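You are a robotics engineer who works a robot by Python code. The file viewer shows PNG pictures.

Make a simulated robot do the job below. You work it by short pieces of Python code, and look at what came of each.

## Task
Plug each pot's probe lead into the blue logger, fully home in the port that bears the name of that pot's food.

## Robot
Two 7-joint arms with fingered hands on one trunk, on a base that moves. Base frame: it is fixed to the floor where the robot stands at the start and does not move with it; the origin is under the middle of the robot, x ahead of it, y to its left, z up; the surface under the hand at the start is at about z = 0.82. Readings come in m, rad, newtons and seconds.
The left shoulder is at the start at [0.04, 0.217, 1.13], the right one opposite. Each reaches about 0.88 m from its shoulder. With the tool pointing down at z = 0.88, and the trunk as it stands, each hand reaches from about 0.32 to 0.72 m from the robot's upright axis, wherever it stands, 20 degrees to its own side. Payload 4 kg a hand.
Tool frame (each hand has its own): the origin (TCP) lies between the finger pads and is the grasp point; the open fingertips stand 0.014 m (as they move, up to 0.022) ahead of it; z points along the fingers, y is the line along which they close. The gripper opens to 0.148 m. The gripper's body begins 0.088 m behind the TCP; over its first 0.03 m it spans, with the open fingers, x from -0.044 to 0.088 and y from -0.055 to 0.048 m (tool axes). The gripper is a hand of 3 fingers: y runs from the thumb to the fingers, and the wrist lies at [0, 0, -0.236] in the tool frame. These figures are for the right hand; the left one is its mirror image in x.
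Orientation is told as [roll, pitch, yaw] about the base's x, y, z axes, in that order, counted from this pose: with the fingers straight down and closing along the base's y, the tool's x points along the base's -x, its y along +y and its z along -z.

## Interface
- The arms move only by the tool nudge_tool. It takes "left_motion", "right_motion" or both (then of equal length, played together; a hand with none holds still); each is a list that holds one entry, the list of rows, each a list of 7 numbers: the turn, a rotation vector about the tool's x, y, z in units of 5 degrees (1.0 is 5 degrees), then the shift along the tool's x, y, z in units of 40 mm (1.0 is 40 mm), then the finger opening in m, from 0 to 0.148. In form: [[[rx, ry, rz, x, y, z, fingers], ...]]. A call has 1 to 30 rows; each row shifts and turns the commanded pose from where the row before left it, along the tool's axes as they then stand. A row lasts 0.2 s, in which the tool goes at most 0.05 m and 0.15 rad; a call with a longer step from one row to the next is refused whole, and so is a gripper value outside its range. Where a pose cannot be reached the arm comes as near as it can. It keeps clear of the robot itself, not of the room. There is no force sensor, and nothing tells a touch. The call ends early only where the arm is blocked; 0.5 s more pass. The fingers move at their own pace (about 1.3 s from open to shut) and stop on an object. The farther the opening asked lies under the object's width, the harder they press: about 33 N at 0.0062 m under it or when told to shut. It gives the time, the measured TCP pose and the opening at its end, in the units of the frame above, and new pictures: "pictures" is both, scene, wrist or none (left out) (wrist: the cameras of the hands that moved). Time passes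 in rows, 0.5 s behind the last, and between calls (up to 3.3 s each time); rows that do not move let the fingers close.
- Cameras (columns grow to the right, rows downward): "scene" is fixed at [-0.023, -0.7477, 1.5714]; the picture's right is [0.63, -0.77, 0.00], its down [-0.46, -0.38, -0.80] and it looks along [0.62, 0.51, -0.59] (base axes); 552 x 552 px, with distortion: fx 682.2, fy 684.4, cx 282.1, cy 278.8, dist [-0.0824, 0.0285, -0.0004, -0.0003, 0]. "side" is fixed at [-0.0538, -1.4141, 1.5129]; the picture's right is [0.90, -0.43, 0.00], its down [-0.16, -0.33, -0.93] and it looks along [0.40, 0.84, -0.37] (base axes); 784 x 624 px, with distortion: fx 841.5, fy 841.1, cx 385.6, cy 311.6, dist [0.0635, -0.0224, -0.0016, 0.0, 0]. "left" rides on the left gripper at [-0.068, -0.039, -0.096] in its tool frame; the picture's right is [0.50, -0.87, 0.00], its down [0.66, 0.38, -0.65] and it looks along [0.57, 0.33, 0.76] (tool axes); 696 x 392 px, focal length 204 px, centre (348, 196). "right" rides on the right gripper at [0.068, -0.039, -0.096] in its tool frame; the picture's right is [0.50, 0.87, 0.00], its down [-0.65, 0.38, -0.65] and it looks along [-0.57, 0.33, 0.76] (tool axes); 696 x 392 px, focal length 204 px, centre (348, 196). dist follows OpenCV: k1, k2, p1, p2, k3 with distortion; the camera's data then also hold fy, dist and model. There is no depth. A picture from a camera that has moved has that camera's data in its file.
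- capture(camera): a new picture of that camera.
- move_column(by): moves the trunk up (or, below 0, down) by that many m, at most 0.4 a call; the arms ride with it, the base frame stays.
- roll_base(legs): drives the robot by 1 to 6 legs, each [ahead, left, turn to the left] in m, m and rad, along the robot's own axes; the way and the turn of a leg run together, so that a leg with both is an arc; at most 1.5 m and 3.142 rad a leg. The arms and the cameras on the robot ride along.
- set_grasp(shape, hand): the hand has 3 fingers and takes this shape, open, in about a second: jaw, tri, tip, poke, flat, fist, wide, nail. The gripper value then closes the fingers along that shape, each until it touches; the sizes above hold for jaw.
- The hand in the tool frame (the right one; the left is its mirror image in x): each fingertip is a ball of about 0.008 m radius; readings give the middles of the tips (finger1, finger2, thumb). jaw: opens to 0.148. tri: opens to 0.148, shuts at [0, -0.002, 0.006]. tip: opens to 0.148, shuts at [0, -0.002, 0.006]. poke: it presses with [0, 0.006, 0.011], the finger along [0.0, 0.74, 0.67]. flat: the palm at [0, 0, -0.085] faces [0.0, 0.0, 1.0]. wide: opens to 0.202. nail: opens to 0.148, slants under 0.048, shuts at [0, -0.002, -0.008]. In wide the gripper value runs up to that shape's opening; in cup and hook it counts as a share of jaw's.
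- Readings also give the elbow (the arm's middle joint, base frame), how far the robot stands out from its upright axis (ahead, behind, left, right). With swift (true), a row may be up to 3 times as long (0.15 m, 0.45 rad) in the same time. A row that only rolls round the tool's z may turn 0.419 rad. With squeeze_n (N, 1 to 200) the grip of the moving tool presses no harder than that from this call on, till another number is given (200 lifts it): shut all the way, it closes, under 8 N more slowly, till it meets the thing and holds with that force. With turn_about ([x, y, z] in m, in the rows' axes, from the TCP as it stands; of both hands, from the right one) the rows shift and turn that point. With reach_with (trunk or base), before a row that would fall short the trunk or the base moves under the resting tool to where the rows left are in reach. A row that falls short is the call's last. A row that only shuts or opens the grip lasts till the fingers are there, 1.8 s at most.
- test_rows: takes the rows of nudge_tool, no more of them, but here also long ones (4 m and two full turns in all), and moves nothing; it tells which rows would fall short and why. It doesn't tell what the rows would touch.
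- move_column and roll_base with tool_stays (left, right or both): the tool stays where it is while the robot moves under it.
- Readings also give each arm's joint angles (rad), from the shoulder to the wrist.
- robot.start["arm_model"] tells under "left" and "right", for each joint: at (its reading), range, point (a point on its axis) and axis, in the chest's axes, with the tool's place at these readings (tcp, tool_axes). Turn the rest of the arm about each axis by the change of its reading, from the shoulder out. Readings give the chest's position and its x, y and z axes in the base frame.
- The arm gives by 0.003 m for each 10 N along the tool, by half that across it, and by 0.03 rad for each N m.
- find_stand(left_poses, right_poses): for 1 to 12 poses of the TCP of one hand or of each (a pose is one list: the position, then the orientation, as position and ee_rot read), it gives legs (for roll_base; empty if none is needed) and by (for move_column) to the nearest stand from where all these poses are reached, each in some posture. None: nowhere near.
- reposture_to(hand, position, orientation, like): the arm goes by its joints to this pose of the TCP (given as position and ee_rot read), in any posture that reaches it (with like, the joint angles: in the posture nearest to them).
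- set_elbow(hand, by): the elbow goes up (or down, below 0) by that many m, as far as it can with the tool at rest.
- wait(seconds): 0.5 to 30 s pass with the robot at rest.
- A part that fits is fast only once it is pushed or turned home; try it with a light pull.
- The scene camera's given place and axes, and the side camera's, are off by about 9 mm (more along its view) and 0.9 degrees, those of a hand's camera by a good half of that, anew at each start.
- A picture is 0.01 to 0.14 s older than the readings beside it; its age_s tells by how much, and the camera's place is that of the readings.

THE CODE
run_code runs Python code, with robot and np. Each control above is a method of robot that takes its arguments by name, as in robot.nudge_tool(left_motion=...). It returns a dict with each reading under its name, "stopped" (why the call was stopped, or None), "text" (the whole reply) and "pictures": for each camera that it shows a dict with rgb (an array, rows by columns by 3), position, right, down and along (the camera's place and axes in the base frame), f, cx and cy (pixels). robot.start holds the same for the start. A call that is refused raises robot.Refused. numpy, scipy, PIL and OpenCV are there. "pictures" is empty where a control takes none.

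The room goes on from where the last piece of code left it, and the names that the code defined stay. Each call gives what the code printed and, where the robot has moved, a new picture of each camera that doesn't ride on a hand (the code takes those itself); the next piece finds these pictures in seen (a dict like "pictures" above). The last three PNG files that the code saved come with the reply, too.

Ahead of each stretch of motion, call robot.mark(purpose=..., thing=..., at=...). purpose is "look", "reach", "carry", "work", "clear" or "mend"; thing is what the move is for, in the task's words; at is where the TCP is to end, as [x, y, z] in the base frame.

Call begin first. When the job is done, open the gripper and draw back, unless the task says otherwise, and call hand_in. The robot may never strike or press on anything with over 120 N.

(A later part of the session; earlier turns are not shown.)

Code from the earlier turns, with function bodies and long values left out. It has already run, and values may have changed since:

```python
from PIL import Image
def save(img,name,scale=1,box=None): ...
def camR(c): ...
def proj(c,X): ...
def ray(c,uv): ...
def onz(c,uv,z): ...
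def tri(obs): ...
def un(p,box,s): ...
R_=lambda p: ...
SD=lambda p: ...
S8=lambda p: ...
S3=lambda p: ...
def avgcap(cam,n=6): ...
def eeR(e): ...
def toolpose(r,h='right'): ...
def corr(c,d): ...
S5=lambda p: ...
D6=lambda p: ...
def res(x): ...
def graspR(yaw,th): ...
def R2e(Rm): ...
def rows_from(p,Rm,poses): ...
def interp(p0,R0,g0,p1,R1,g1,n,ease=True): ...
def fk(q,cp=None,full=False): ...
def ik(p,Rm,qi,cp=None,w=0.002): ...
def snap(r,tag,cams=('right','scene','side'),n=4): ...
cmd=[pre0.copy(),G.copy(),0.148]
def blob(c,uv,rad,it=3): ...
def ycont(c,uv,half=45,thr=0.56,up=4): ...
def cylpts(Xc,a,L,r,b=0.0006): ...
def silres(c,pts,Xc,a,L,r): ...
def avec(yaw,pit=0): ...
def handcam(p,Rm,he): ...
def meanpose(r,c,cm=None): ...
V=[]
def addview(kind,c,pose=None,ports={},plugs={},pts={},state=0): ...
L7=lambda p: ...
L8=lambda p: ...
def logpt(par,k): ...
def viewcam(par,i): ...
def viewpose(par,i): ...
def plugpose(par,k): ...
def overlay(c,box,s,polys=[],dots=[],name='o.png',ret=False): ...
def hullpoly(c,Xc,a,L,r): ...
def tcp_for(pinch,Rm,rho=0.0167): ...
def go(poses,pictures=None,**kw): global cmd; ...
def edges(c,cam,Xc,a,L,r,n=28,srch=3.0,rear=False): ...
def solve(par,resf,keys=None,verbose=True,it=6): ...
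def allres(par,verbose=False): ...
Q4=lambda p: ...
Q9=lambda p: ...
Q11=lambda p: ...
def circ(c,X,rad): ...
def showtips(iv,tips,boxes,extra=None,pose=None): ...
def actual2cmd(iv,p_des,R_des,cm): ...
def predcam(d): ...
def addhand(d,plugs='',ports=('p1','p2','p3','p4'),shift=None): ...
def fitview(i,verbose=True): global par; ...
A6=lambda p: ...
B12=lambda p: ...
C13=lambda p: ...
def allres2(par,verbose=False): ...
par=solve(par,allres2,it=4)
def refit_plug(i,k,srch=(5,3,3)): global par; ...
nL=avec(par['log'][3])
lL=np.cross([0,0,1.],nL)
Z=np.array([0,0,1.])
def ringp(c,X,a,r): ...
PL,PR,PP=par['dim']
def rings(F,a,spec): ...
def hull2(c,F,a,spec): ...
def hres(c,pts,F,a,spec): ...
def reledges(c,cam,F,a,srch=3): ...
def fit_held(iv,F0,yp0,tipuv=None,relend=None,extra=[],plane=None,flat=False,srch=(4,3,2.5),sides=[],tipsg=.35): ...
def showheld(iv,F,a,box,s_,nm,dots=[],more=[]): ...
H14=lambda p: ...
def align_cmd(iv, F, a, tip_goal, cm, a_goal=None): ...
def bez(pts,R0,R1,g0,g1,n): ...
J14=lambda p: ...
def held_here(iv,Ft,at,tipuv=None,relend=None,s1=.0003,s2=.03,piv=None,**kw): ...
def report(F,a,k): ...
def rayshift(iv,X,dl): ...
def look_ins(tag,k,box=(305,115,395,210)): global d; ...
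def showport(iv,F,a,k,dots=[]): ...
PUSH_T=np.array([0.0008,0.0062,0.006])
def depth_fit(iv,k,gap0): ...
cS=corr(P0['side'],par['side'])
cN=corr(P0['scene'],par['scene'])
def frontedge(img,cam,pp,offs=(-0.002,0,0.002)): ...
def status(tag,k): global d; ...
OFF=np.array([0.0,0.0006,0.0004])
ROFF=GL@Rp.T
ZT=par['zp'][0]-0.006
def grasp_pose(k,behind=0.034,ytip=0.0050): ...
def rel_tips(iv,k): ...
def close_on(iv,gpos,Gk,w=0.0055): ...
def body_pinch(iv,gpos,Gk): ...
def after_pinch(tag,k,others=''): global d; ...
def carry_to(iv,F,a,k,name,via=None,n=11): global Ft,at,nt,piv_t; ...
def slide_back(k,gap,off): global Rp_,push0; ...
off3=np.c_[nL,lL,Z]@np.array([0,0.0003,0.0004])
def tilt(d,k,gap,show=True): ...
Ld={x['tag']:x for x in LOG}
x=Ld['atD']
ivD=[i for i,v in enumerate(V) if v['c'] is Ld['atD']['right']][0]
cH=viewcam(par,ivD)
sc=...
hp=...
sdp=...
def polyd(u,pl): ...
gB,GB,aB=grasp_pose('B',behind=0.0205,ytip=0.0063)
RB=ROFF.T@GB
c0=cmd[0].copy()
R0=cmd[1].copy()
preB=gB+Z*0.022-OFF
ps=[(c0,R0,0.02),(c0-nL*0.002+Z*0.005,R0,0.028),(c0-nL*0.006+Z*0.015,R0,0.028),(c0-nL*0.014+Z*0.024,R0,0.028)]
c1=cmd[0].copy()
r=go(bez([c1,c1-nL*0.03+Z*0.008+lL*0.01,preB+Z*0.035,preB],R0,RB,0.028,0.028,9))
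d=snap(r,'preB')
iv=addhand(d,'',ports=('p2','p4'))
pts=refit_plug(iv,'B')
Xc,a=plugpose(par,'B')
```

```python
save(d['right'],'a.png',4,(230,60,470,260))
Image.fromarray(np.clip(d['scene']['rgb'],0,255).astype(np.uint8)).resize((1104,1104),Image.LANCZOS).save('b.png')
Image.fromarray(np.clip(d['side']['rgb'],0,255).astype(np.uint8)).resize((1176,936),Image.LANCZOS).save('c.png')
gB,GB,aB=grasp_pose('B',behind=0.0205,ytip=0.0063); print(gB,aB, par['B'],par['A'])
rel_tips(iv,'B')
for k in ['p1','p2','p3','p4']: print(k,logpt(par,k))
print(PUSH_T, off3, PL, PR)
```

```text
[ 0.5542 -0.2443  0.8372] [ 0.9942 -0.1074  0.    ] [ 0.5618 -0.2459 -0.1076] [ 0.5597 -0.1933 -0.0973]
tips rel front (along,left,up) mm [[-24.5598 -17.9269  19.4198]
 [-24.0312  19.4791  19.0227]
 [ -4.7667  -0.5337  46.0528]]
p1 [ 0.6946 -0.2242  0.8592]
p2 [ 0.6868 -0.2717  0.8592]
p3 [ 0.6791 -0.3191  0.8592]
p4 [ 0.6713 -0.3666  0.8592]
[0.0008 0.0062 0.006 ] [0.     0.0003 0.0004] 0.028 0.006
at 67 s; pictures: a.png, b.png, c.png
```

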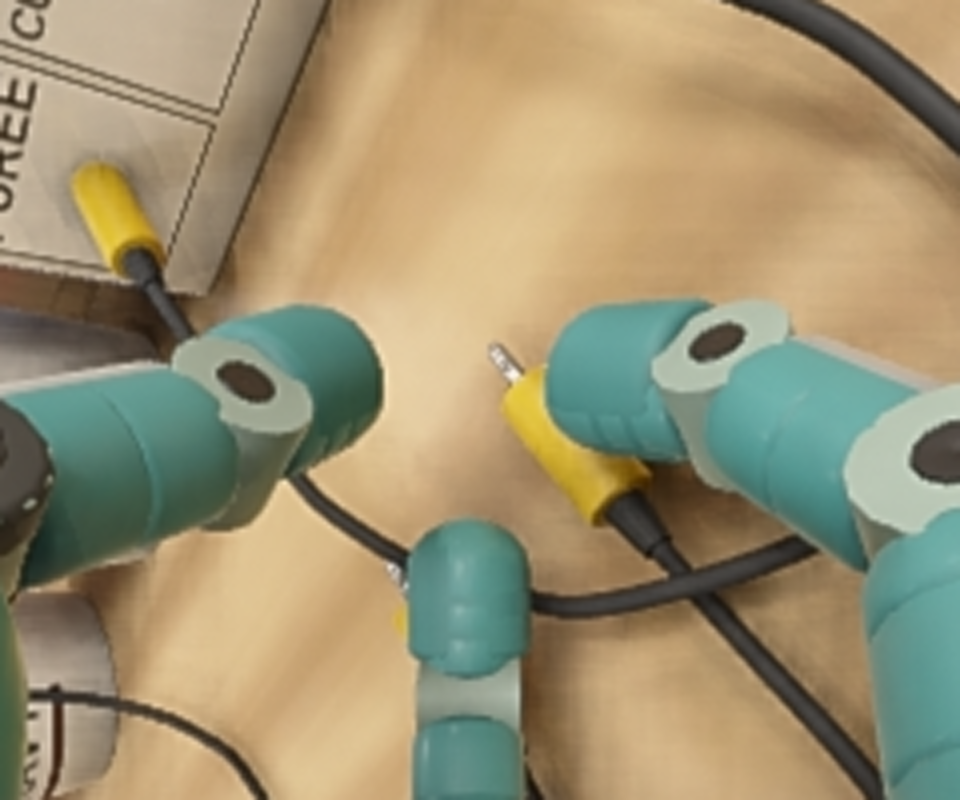

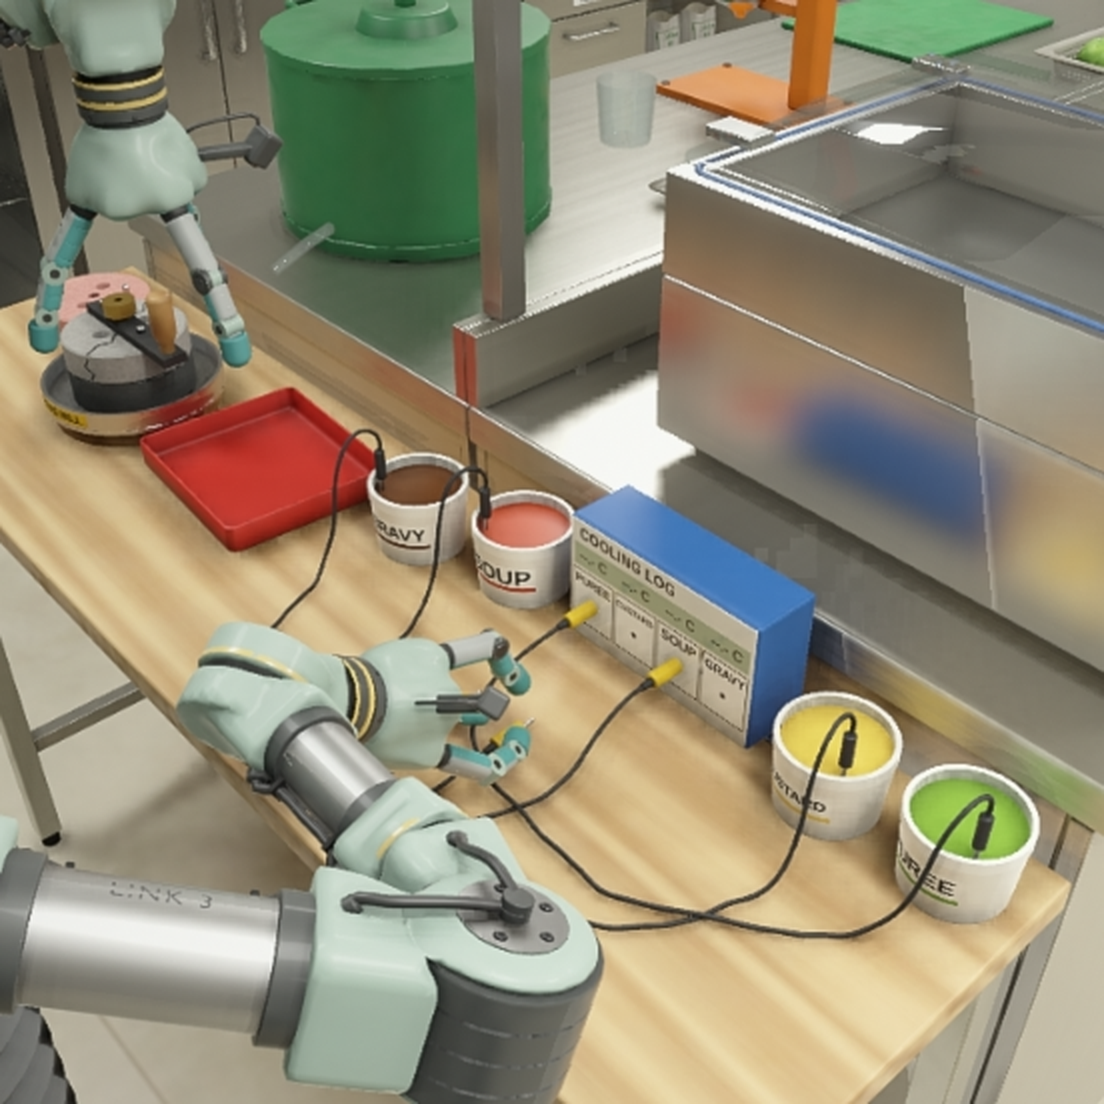

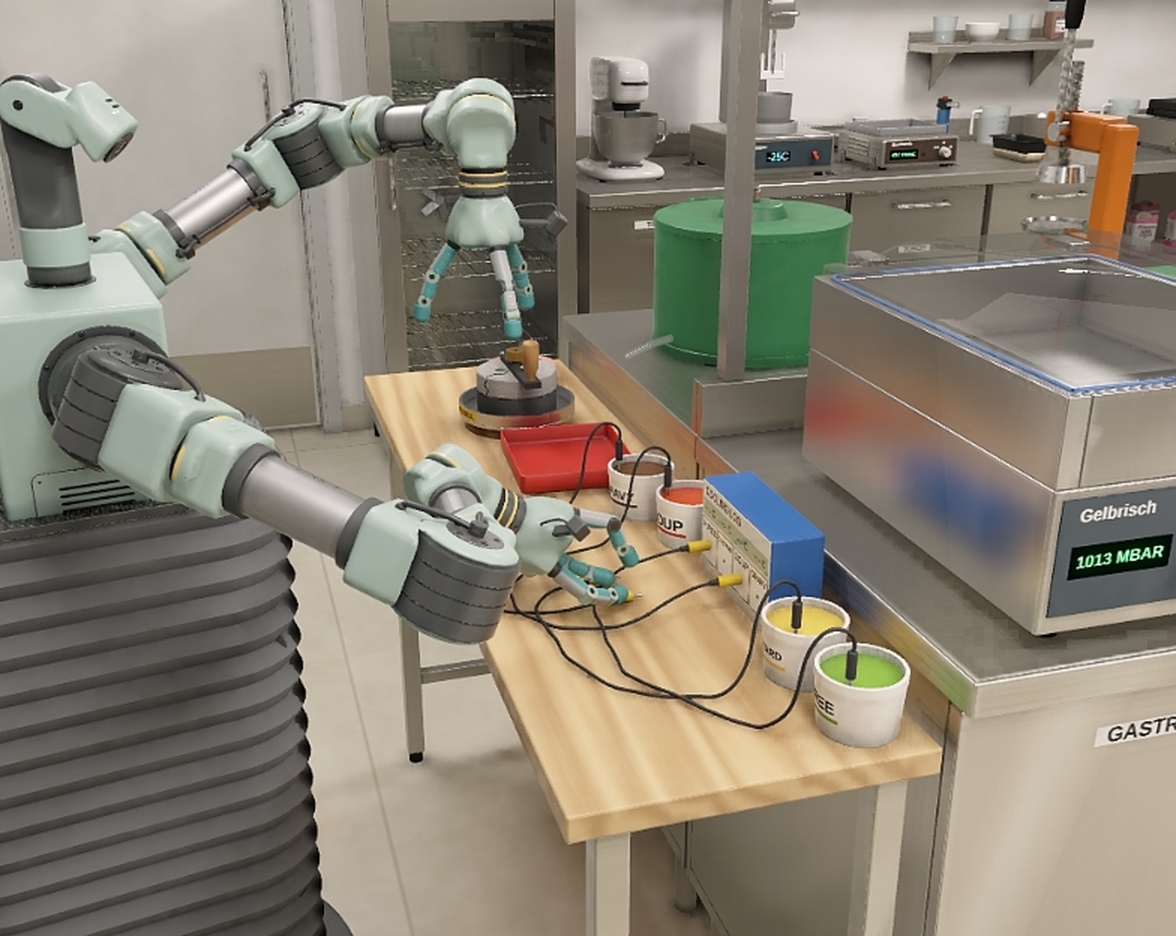

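```python
c=viewcam(par,iv)
def rayz(c,uv,z):
    dvec=c['along']+c['right']*(uv[0]-c['cx'])/c['f']+c['down']*(uv[1]-c['cy'])/c['f']
    return c['position']+dvec*(z-c['position'][2])/dvec[2]
Xc,a=plugpose(par,'B'); FB=Xc+a*PL/2; MB=np.c_[a,np.cross(Z,a),Z]
pts=[(295,478),(330,512),(370,542),(405,560),(535,602),(580,607),(630,600),(690,585),(750,566),(810,546)]
for z in (0.8266,0.831,0.835):
    print(z)
    print(np.round([(rayz(c,(230+u/4-.5,60+v/4-.5),z)-FB)@MB*1e3 for u,v in pts],1)[:,:2].tolist())
print('B lead',np.round([(rayz(c,(230+u/4-.5,60+v/4-.5),0.825)-FB)@MB*1e3 for u,v in [(620,505),(655,545),(690,585),(750,650),(870,785)]],1).tolist())
save(d['side'],'a.png',10,(340,350,470,440))
print(c.keys())
```

```text
0.8266
[[44.8, 64.5], [28.7, 60.1], [13.4, 54.1], [2.4, 48.1], [-27.6, 26.3], [-34.8, 18.9], [-40.7, 10.1], [-46.2, -0.1], [-50.6, -9.5], [-54.5, -18.1]]
0.831
[[39.9, 59.7], [24.4, 55.5], [9.7, 49.7], [-0.8, 43.9], [-29.7, 23.0], [-36.6, 15.9], [-42.2, 7.4], [-47.5, -2.4], [-51.8, -11.4], [-55.5, -19.6]]
0.835
[[35.4, 55.4], [20.5, 51.3], [6.3, 45.8], [-3.8, 40.2], [-31.6, 20.0], [-38.3, 13.2], [-43.7, 5.0], [-48.8, -4.4], [-52.9, -13.2], [-56.5, -21.1]]
B lead [[-27.5, 1.2, -1.6], [-36.9, 0.9, -1.6], [-45.7, 0.7, -1.6], [-59.2, 0.0, -1.6], [-83.0, -0.8, -1.6]]
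dict_keys(['position', 'right', 'down', 'along', 'f', 'cx', 'cy'])
at 67 s; pictures: a.png
```

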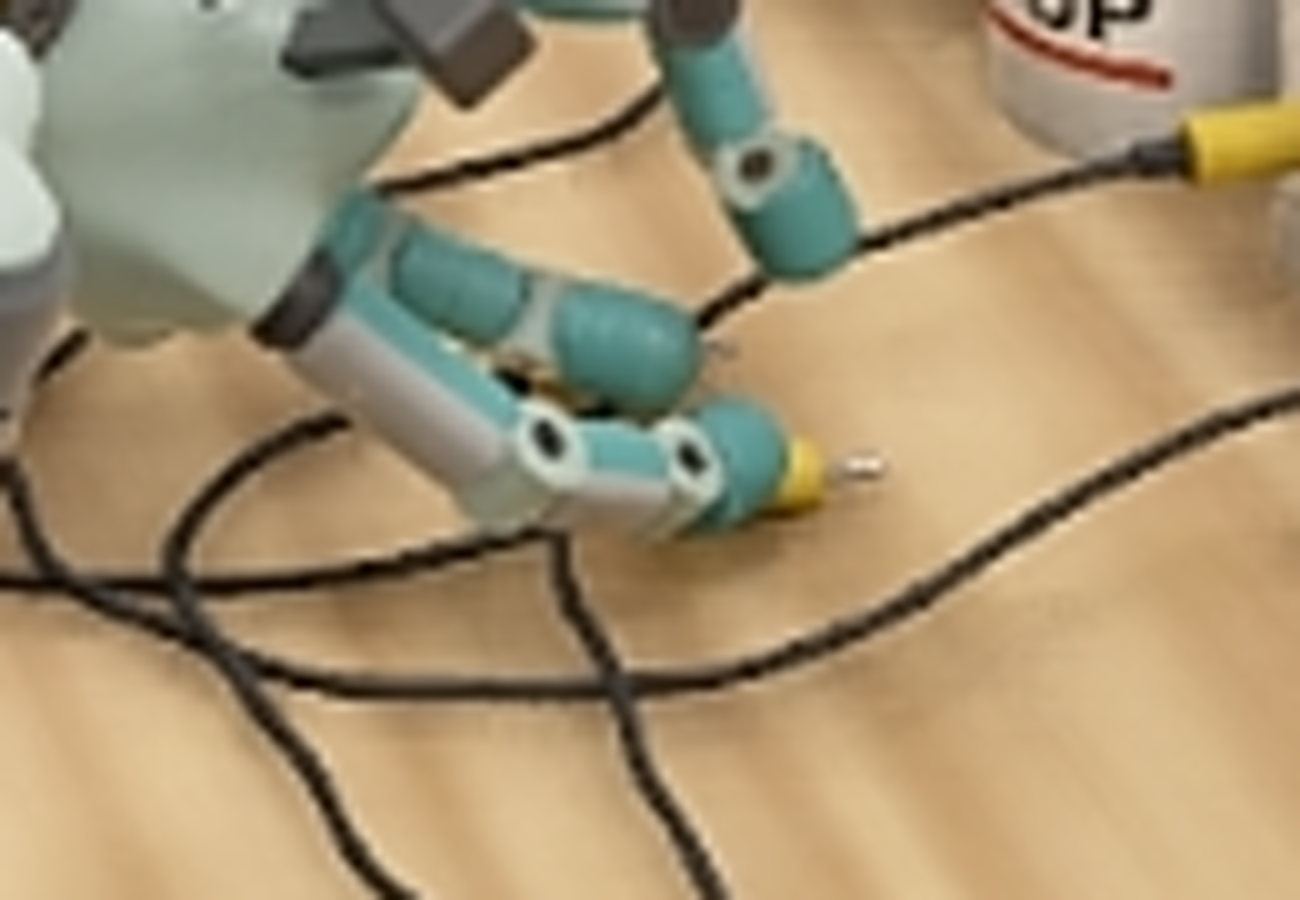

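```python
gB,GB,aB=grasp_pose('B',behind=0.0195,ytip=0.0063)
pc,Rc=actual2cmd(iv,gB,GB,cmd); print(pc,gB)
robot.mark(purpose='reach',thing='gravy probe lead plug',at=gB.tolist())
tgt=pc.copy(); tgt[2]=gB[2]+0.0030
r=go(interp(cmd[0],cmd[1],0.028,tgt,Rc,0.028,3))
d=snap(r,'atB'); d['cmd']=(cmd[0].copy(),cmd[1].copy()); iv=addhand(d,''); rel_tips(iv,'B'); pts=refit_plug(iv,'B'); rel_tips(iv,'B')
save(d['right'],'a.png',6,(270,90,440,240)); save(d['side'],'b.png',10,(340,350,470,440))
```

```text
[ 0.5559 -0.2446  0.8373] [ 0.5552 -0.2444  0.8372]
t 68.1 stopped None cmd [ 0.5559 -0.2446  0.8402] meas-cmd mm [0.4 0.3 0.3] rot [ 0.0053  0.0005 -0.0035] w 0.0268
  tips [[0.0185, 0.0108, 0.0066], [-0.0195, 0.0087, 0.0058], [0.0004, -0.022, 0.007]] q [1.1, 0.899, -1.531, 2.203, 0.677, -1.674, -1.072] chest z 1.1293
rms 0.06337557287175077 8
v80 [ 0.      0.      0.0002 -0.     -0.0001  0.    ] +- [0.0009 0.0003 0.0004 0.002  0.0019 0.0019]
tips rel front (along,left,up) mm [[-21.2952 -17.4845   1.8833]
 [-20.8064  20.5101   4.1689]
 [ -2.1717   0.5715  28.5644]]
B [ 0.5636 -0.2442 -0.0794] 27
tips rel front (along,left,up) mm [[-23.3801 -19.069    1.8833]
 [-21.8199  18.8967   4.1689]
 [ -3.7549  -1.5595  28.5644]]
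at 68 s; pictures: scene, side, a.png, b.png
```

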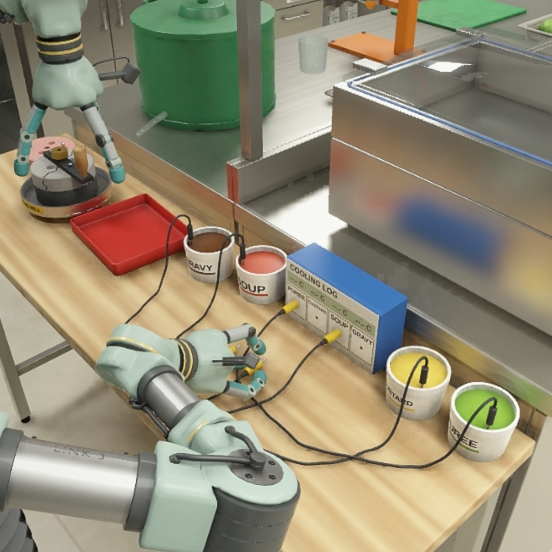

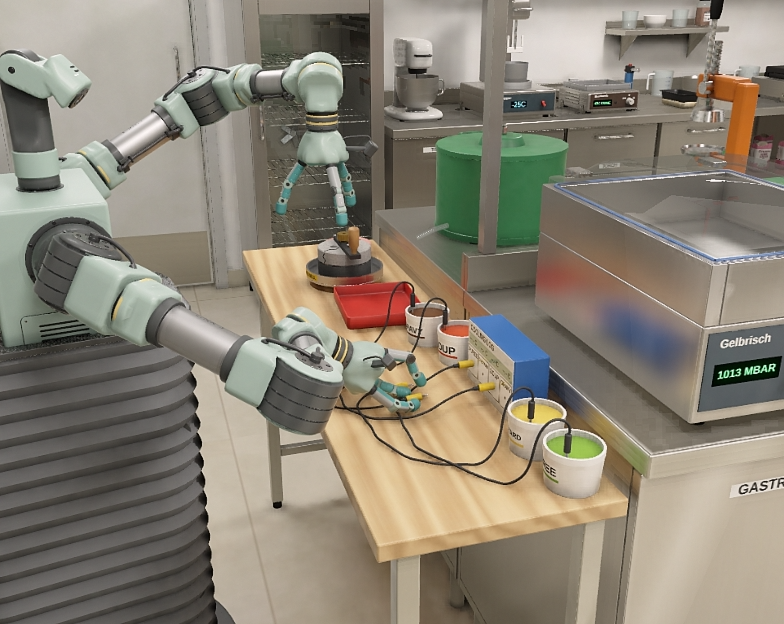

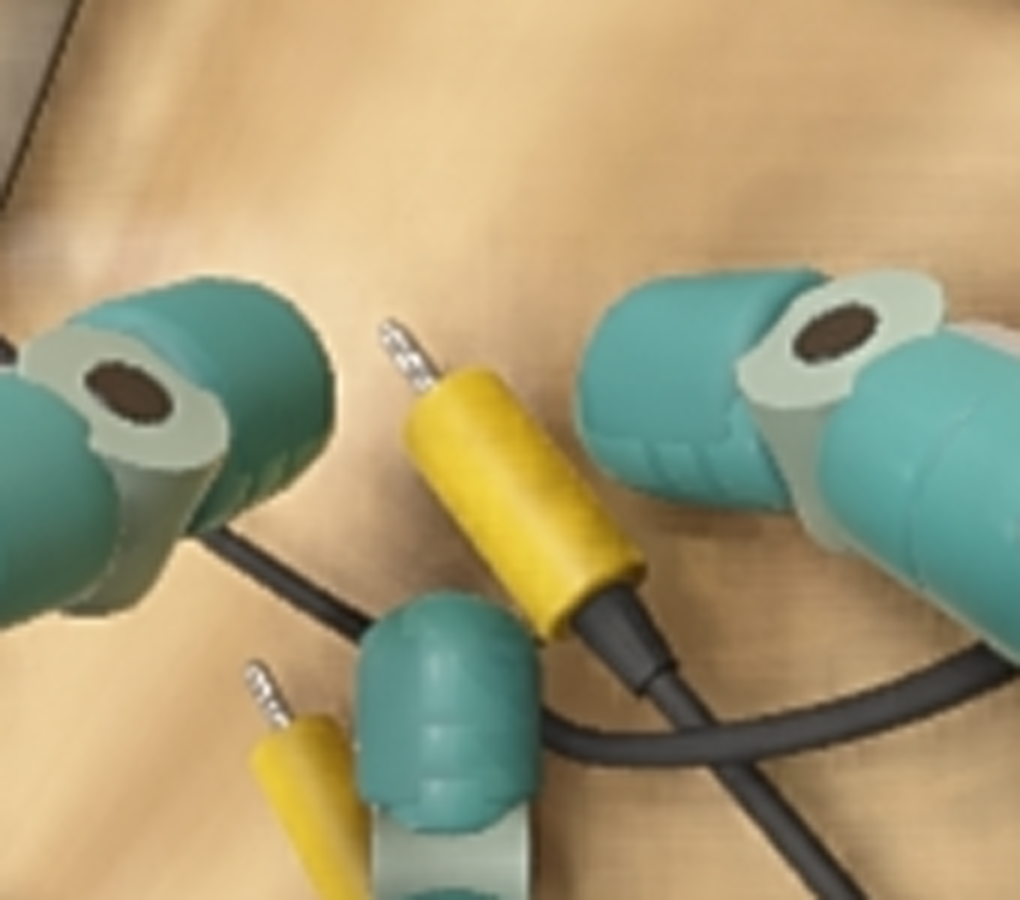

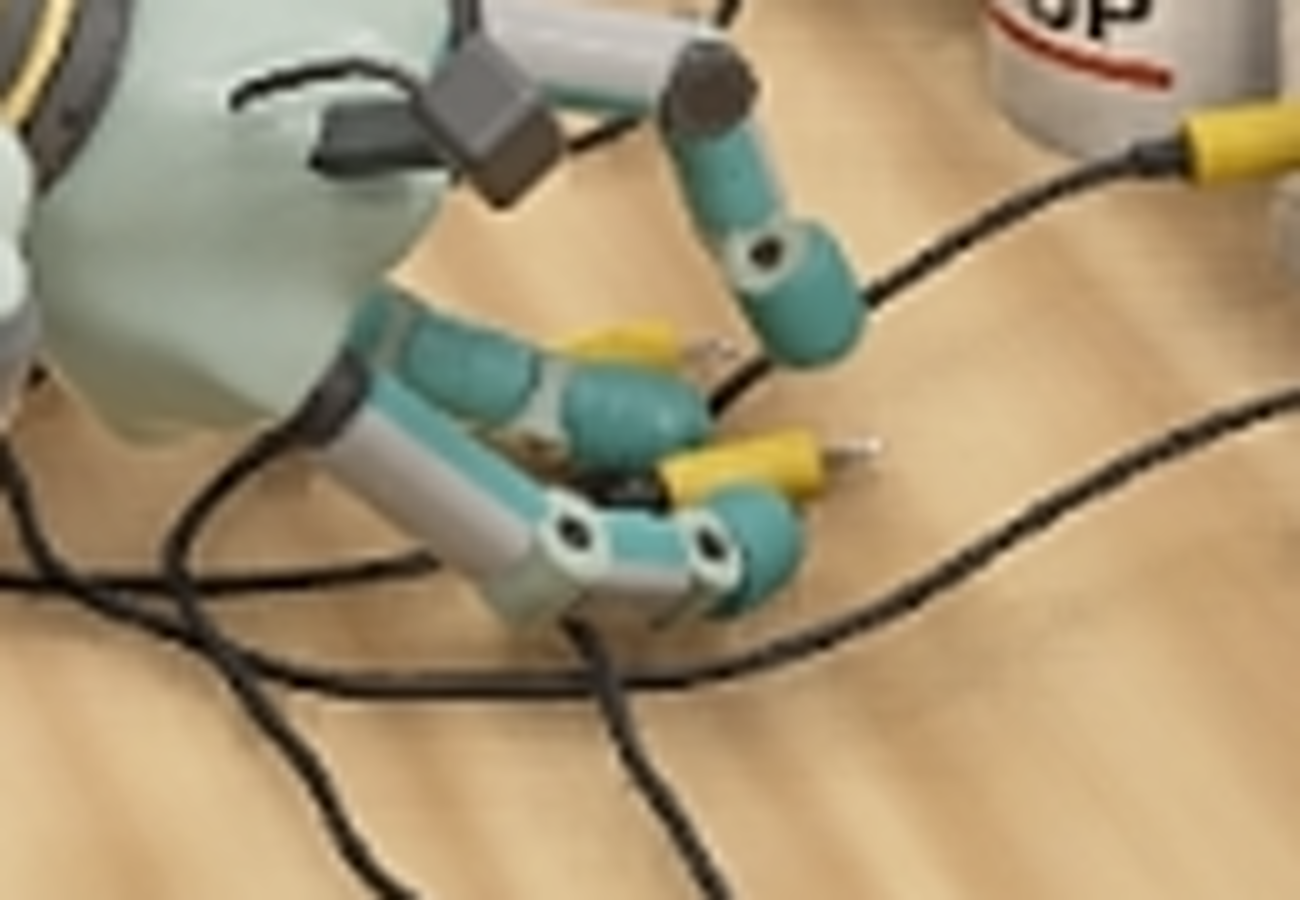

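```python
Xc,a=plugpose(par,'B'); t=[]
for kind,cc in(('side',cS),('scene',cN)):
    u=proj(cc,Xc).astype(int); t.append(overlay(d[kind],(u[0]-18,u[1]-16,u[0]+18,u[1]+16),18,[(hullpoly(cc,Xc,a,PL,PR),(255,0,0)),(hullpoly(cc,Xc+a*(PL/2+.007),a,.014,.00175),(0,255,0))],ret=True))
Image.fromarray(np.hstack(t)).save('b.png')
showheld(iv,Xc+a*PL/2,a,(300,120,400,220),12,'a.png',[])
```

```text
at 68 s; pictures: b.png, a.png
```

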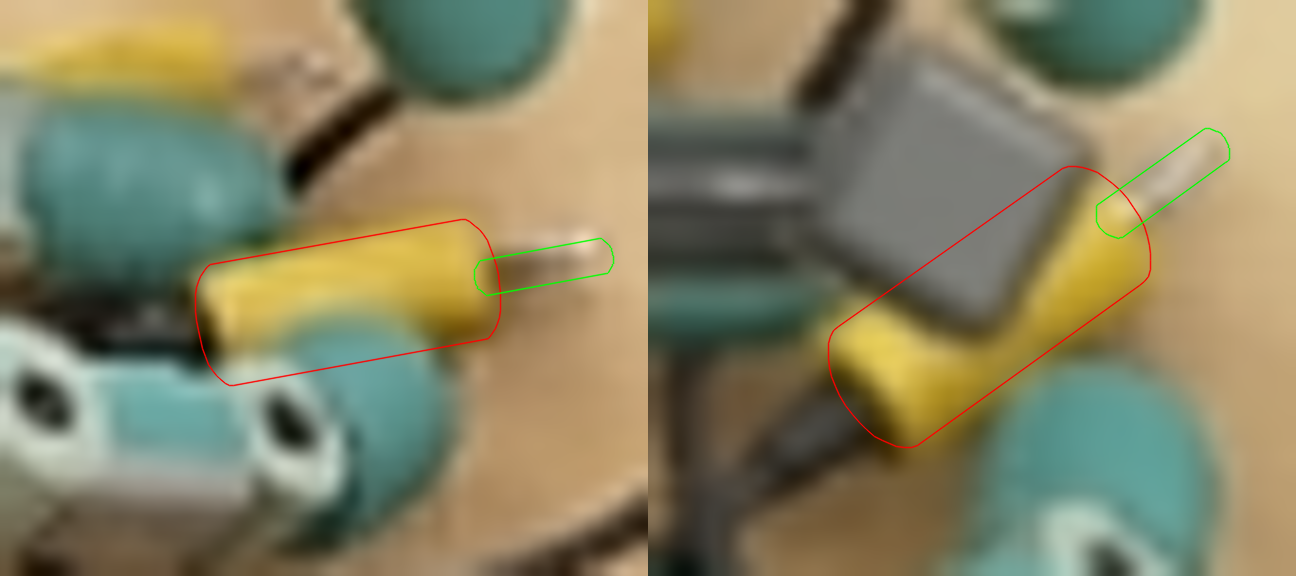

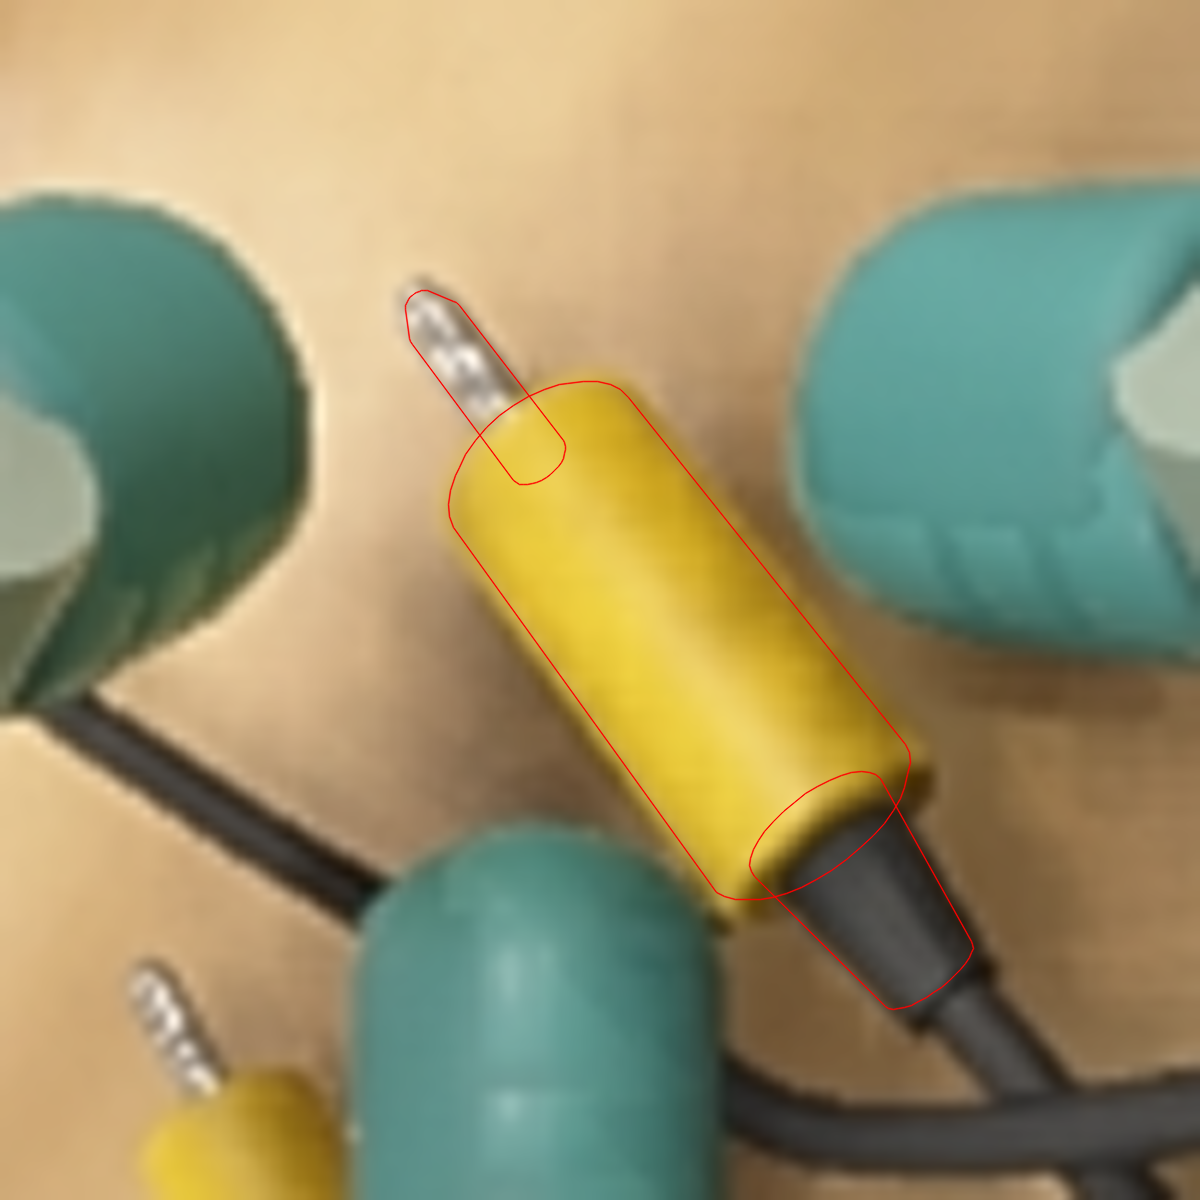

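```python
Xc,a=plugpose(par,'B')
F,a,yp,e1,e2=fit_held(iv,Xc+a*(PL/2)+Z*0.001,[par['B'][2],0.05],srch=(5,4,3),tipuv=np.array([300+420/12-.5,120+283/12-.5]),relend=None)
print('rear z',(F-a*PL)[2]-ZT)
showheld(iv,F,a,(300,120,400,220),12,'a.png',[e1,e2])
t=[]
for kind,cc in(('side',cS),('scene',cN)):
    u=proj(cc,Xc).astype(int); t.append(overlay(d[kind],(u[0]-18,u[1]-16,u[0]+18,u[1]+16),18,[(hullpoly(cc,F-a*PL/2,a,PL,PR),(255,0,0)),(hullpoly(cc,F+a*.007,a,.014,.00175),(0,255,0))],ret=True))
Image.fromarray(np.hstack(t)).save('b.png')
p,Rm=viewpose(par,iv); T=p+np.array(r['right_fingertips'])@Rm.T; print((T-F)@np.c_[a,np.cross(Z,a),Z]*1e3)
```

```text
F [ 0.5752 -0.2469  0.8293] yaw,pitch deg [-5.7074  2.4055] sd [0.6339 0.4077 0.7096 1.9505 3.0689] n 30 10 rms 0.6768343768437797
rear z 0.007609033396785647
[[-20.8278 -17.7243  -0.9009]
 [-19.9415  20.2317   1.3847]
 [ -0.4584   0.1632  25.7802]]
at 68 s; pictures: a.png, b.png
```

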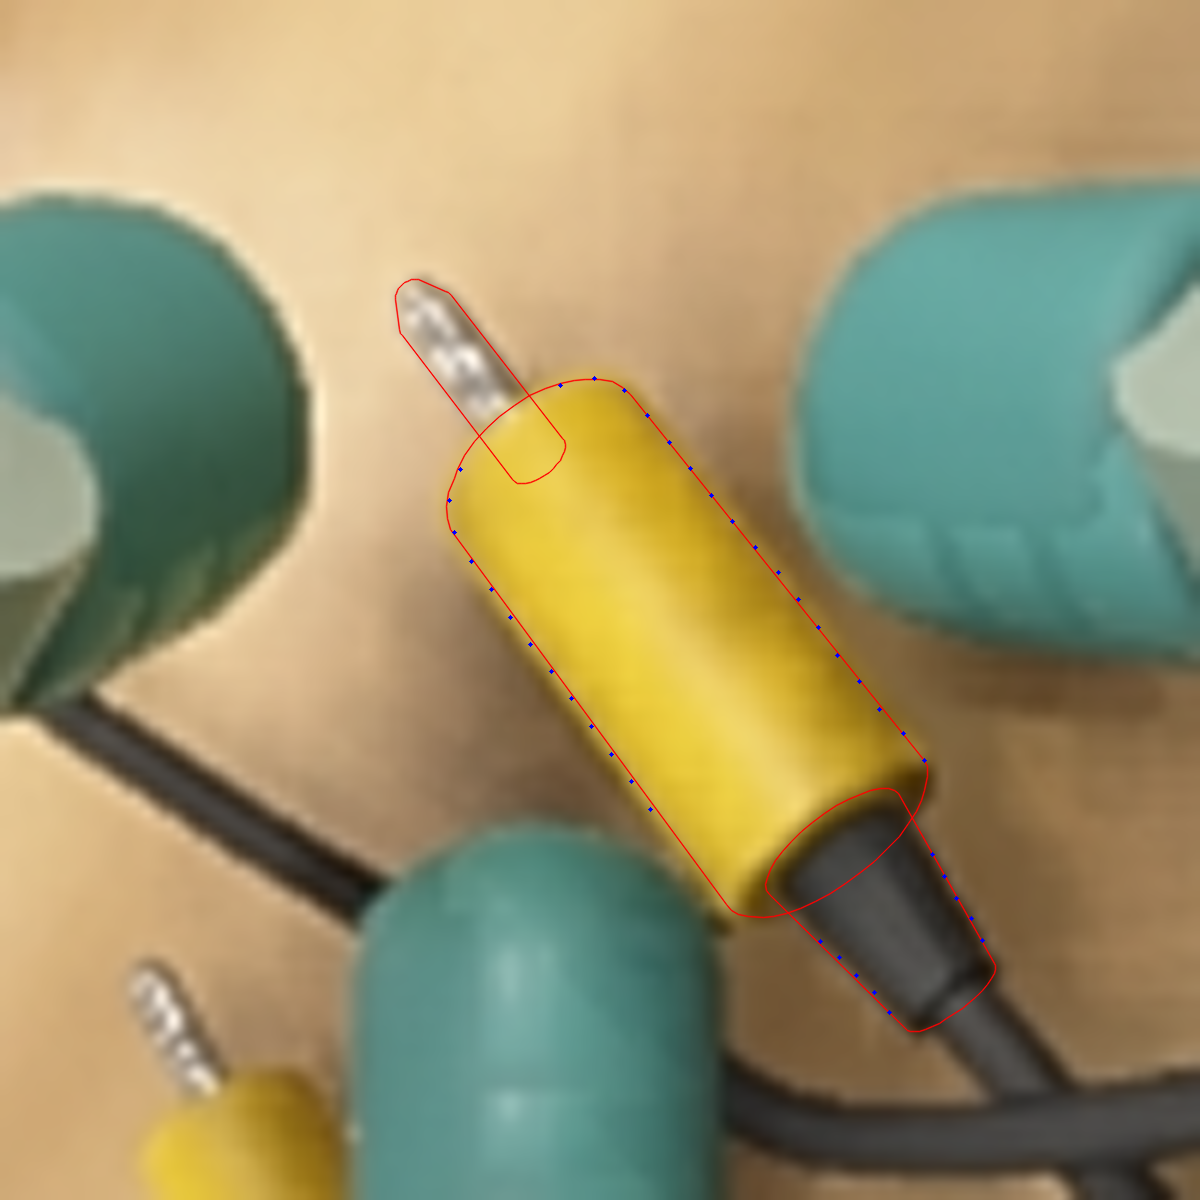

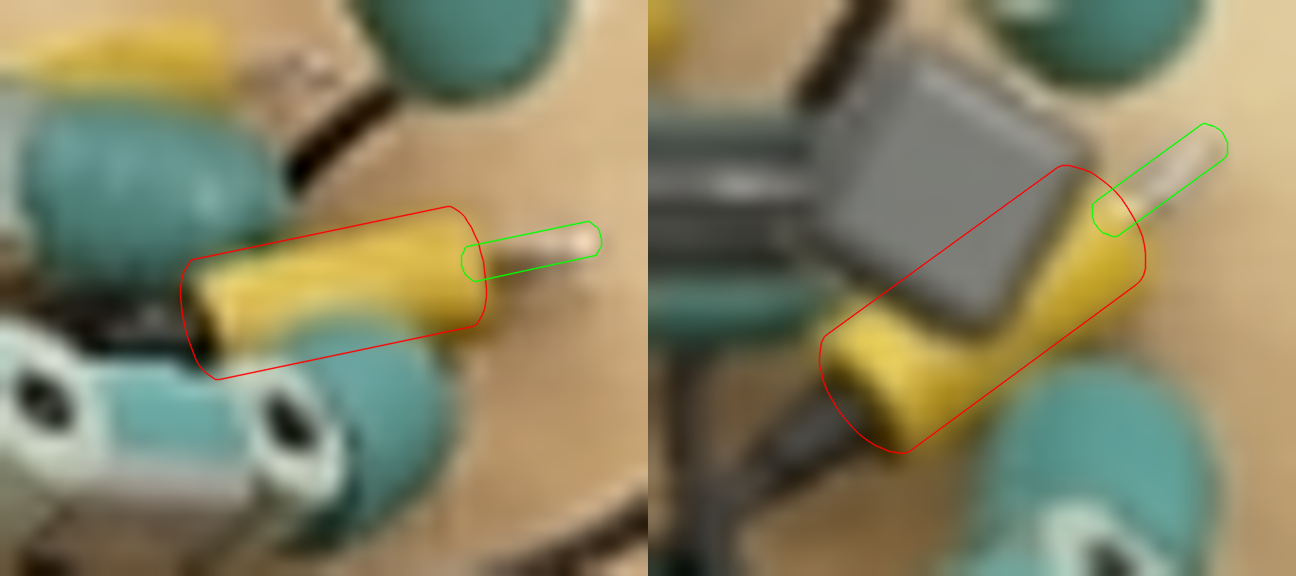

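```python
par['B']=np.array([0.5623,-0.2449,-0.095])
gB,GB,aB=grasp_pose('B',behind=0.0200,ytip=0.0063); print(gB)
gB=gB+Z*0.0004
r=body_pinch(iv,gB,GB)
iv,F,a=after_pinch('pinchB','B','')
save(d['side'],'b.png',10,(340,350,470,440))
```

```text
[ 0.5551 -0.2434  0.8372]
t 69.9 stopped None cmd [ 0.5556 -0.2438  0.8373] meas-cmd mm [-0.3  0.8  0.4] rot [-0.0004 -0.0055 -0.0034] w 0.012
  tips [[0.0108, 0.0023, 0.0039], [-0.0119, 0.0033, 0.0041], [-0.0008, -0.0091, 0.0037]] q [1.093, 0.899, -1.538, 2.199, 0.653, -1.662, -1.08] chest z 1.1293
unusual grip, stopping
rms 0.14468267714904726 8
v81 [-0.     -0.0004 -0.0002  0.      0.0001 -0.0002] +- [0.001  0.0003 0.0004 0.002  0.0019 0.0019]
F [ 0.5781 -0.2447  0.8266] yaw,pitch deg [-1.5869  0.0019] sd [0.3492 0.1981 0.1    0.4002 0.171 ] n 8 9 rms 0.2889973031737142
[[-22.0869 -10.1954   7.7163]
 [-20.9463  12.4769   6.7185]
 [-15.004    0.9745  17.1836]]
tool [-0.0009 -0.0035  0.0258] [-0.068  -0.5666  0.8212]
at 70 s; pictures: scene, side, a.png, b.png
```

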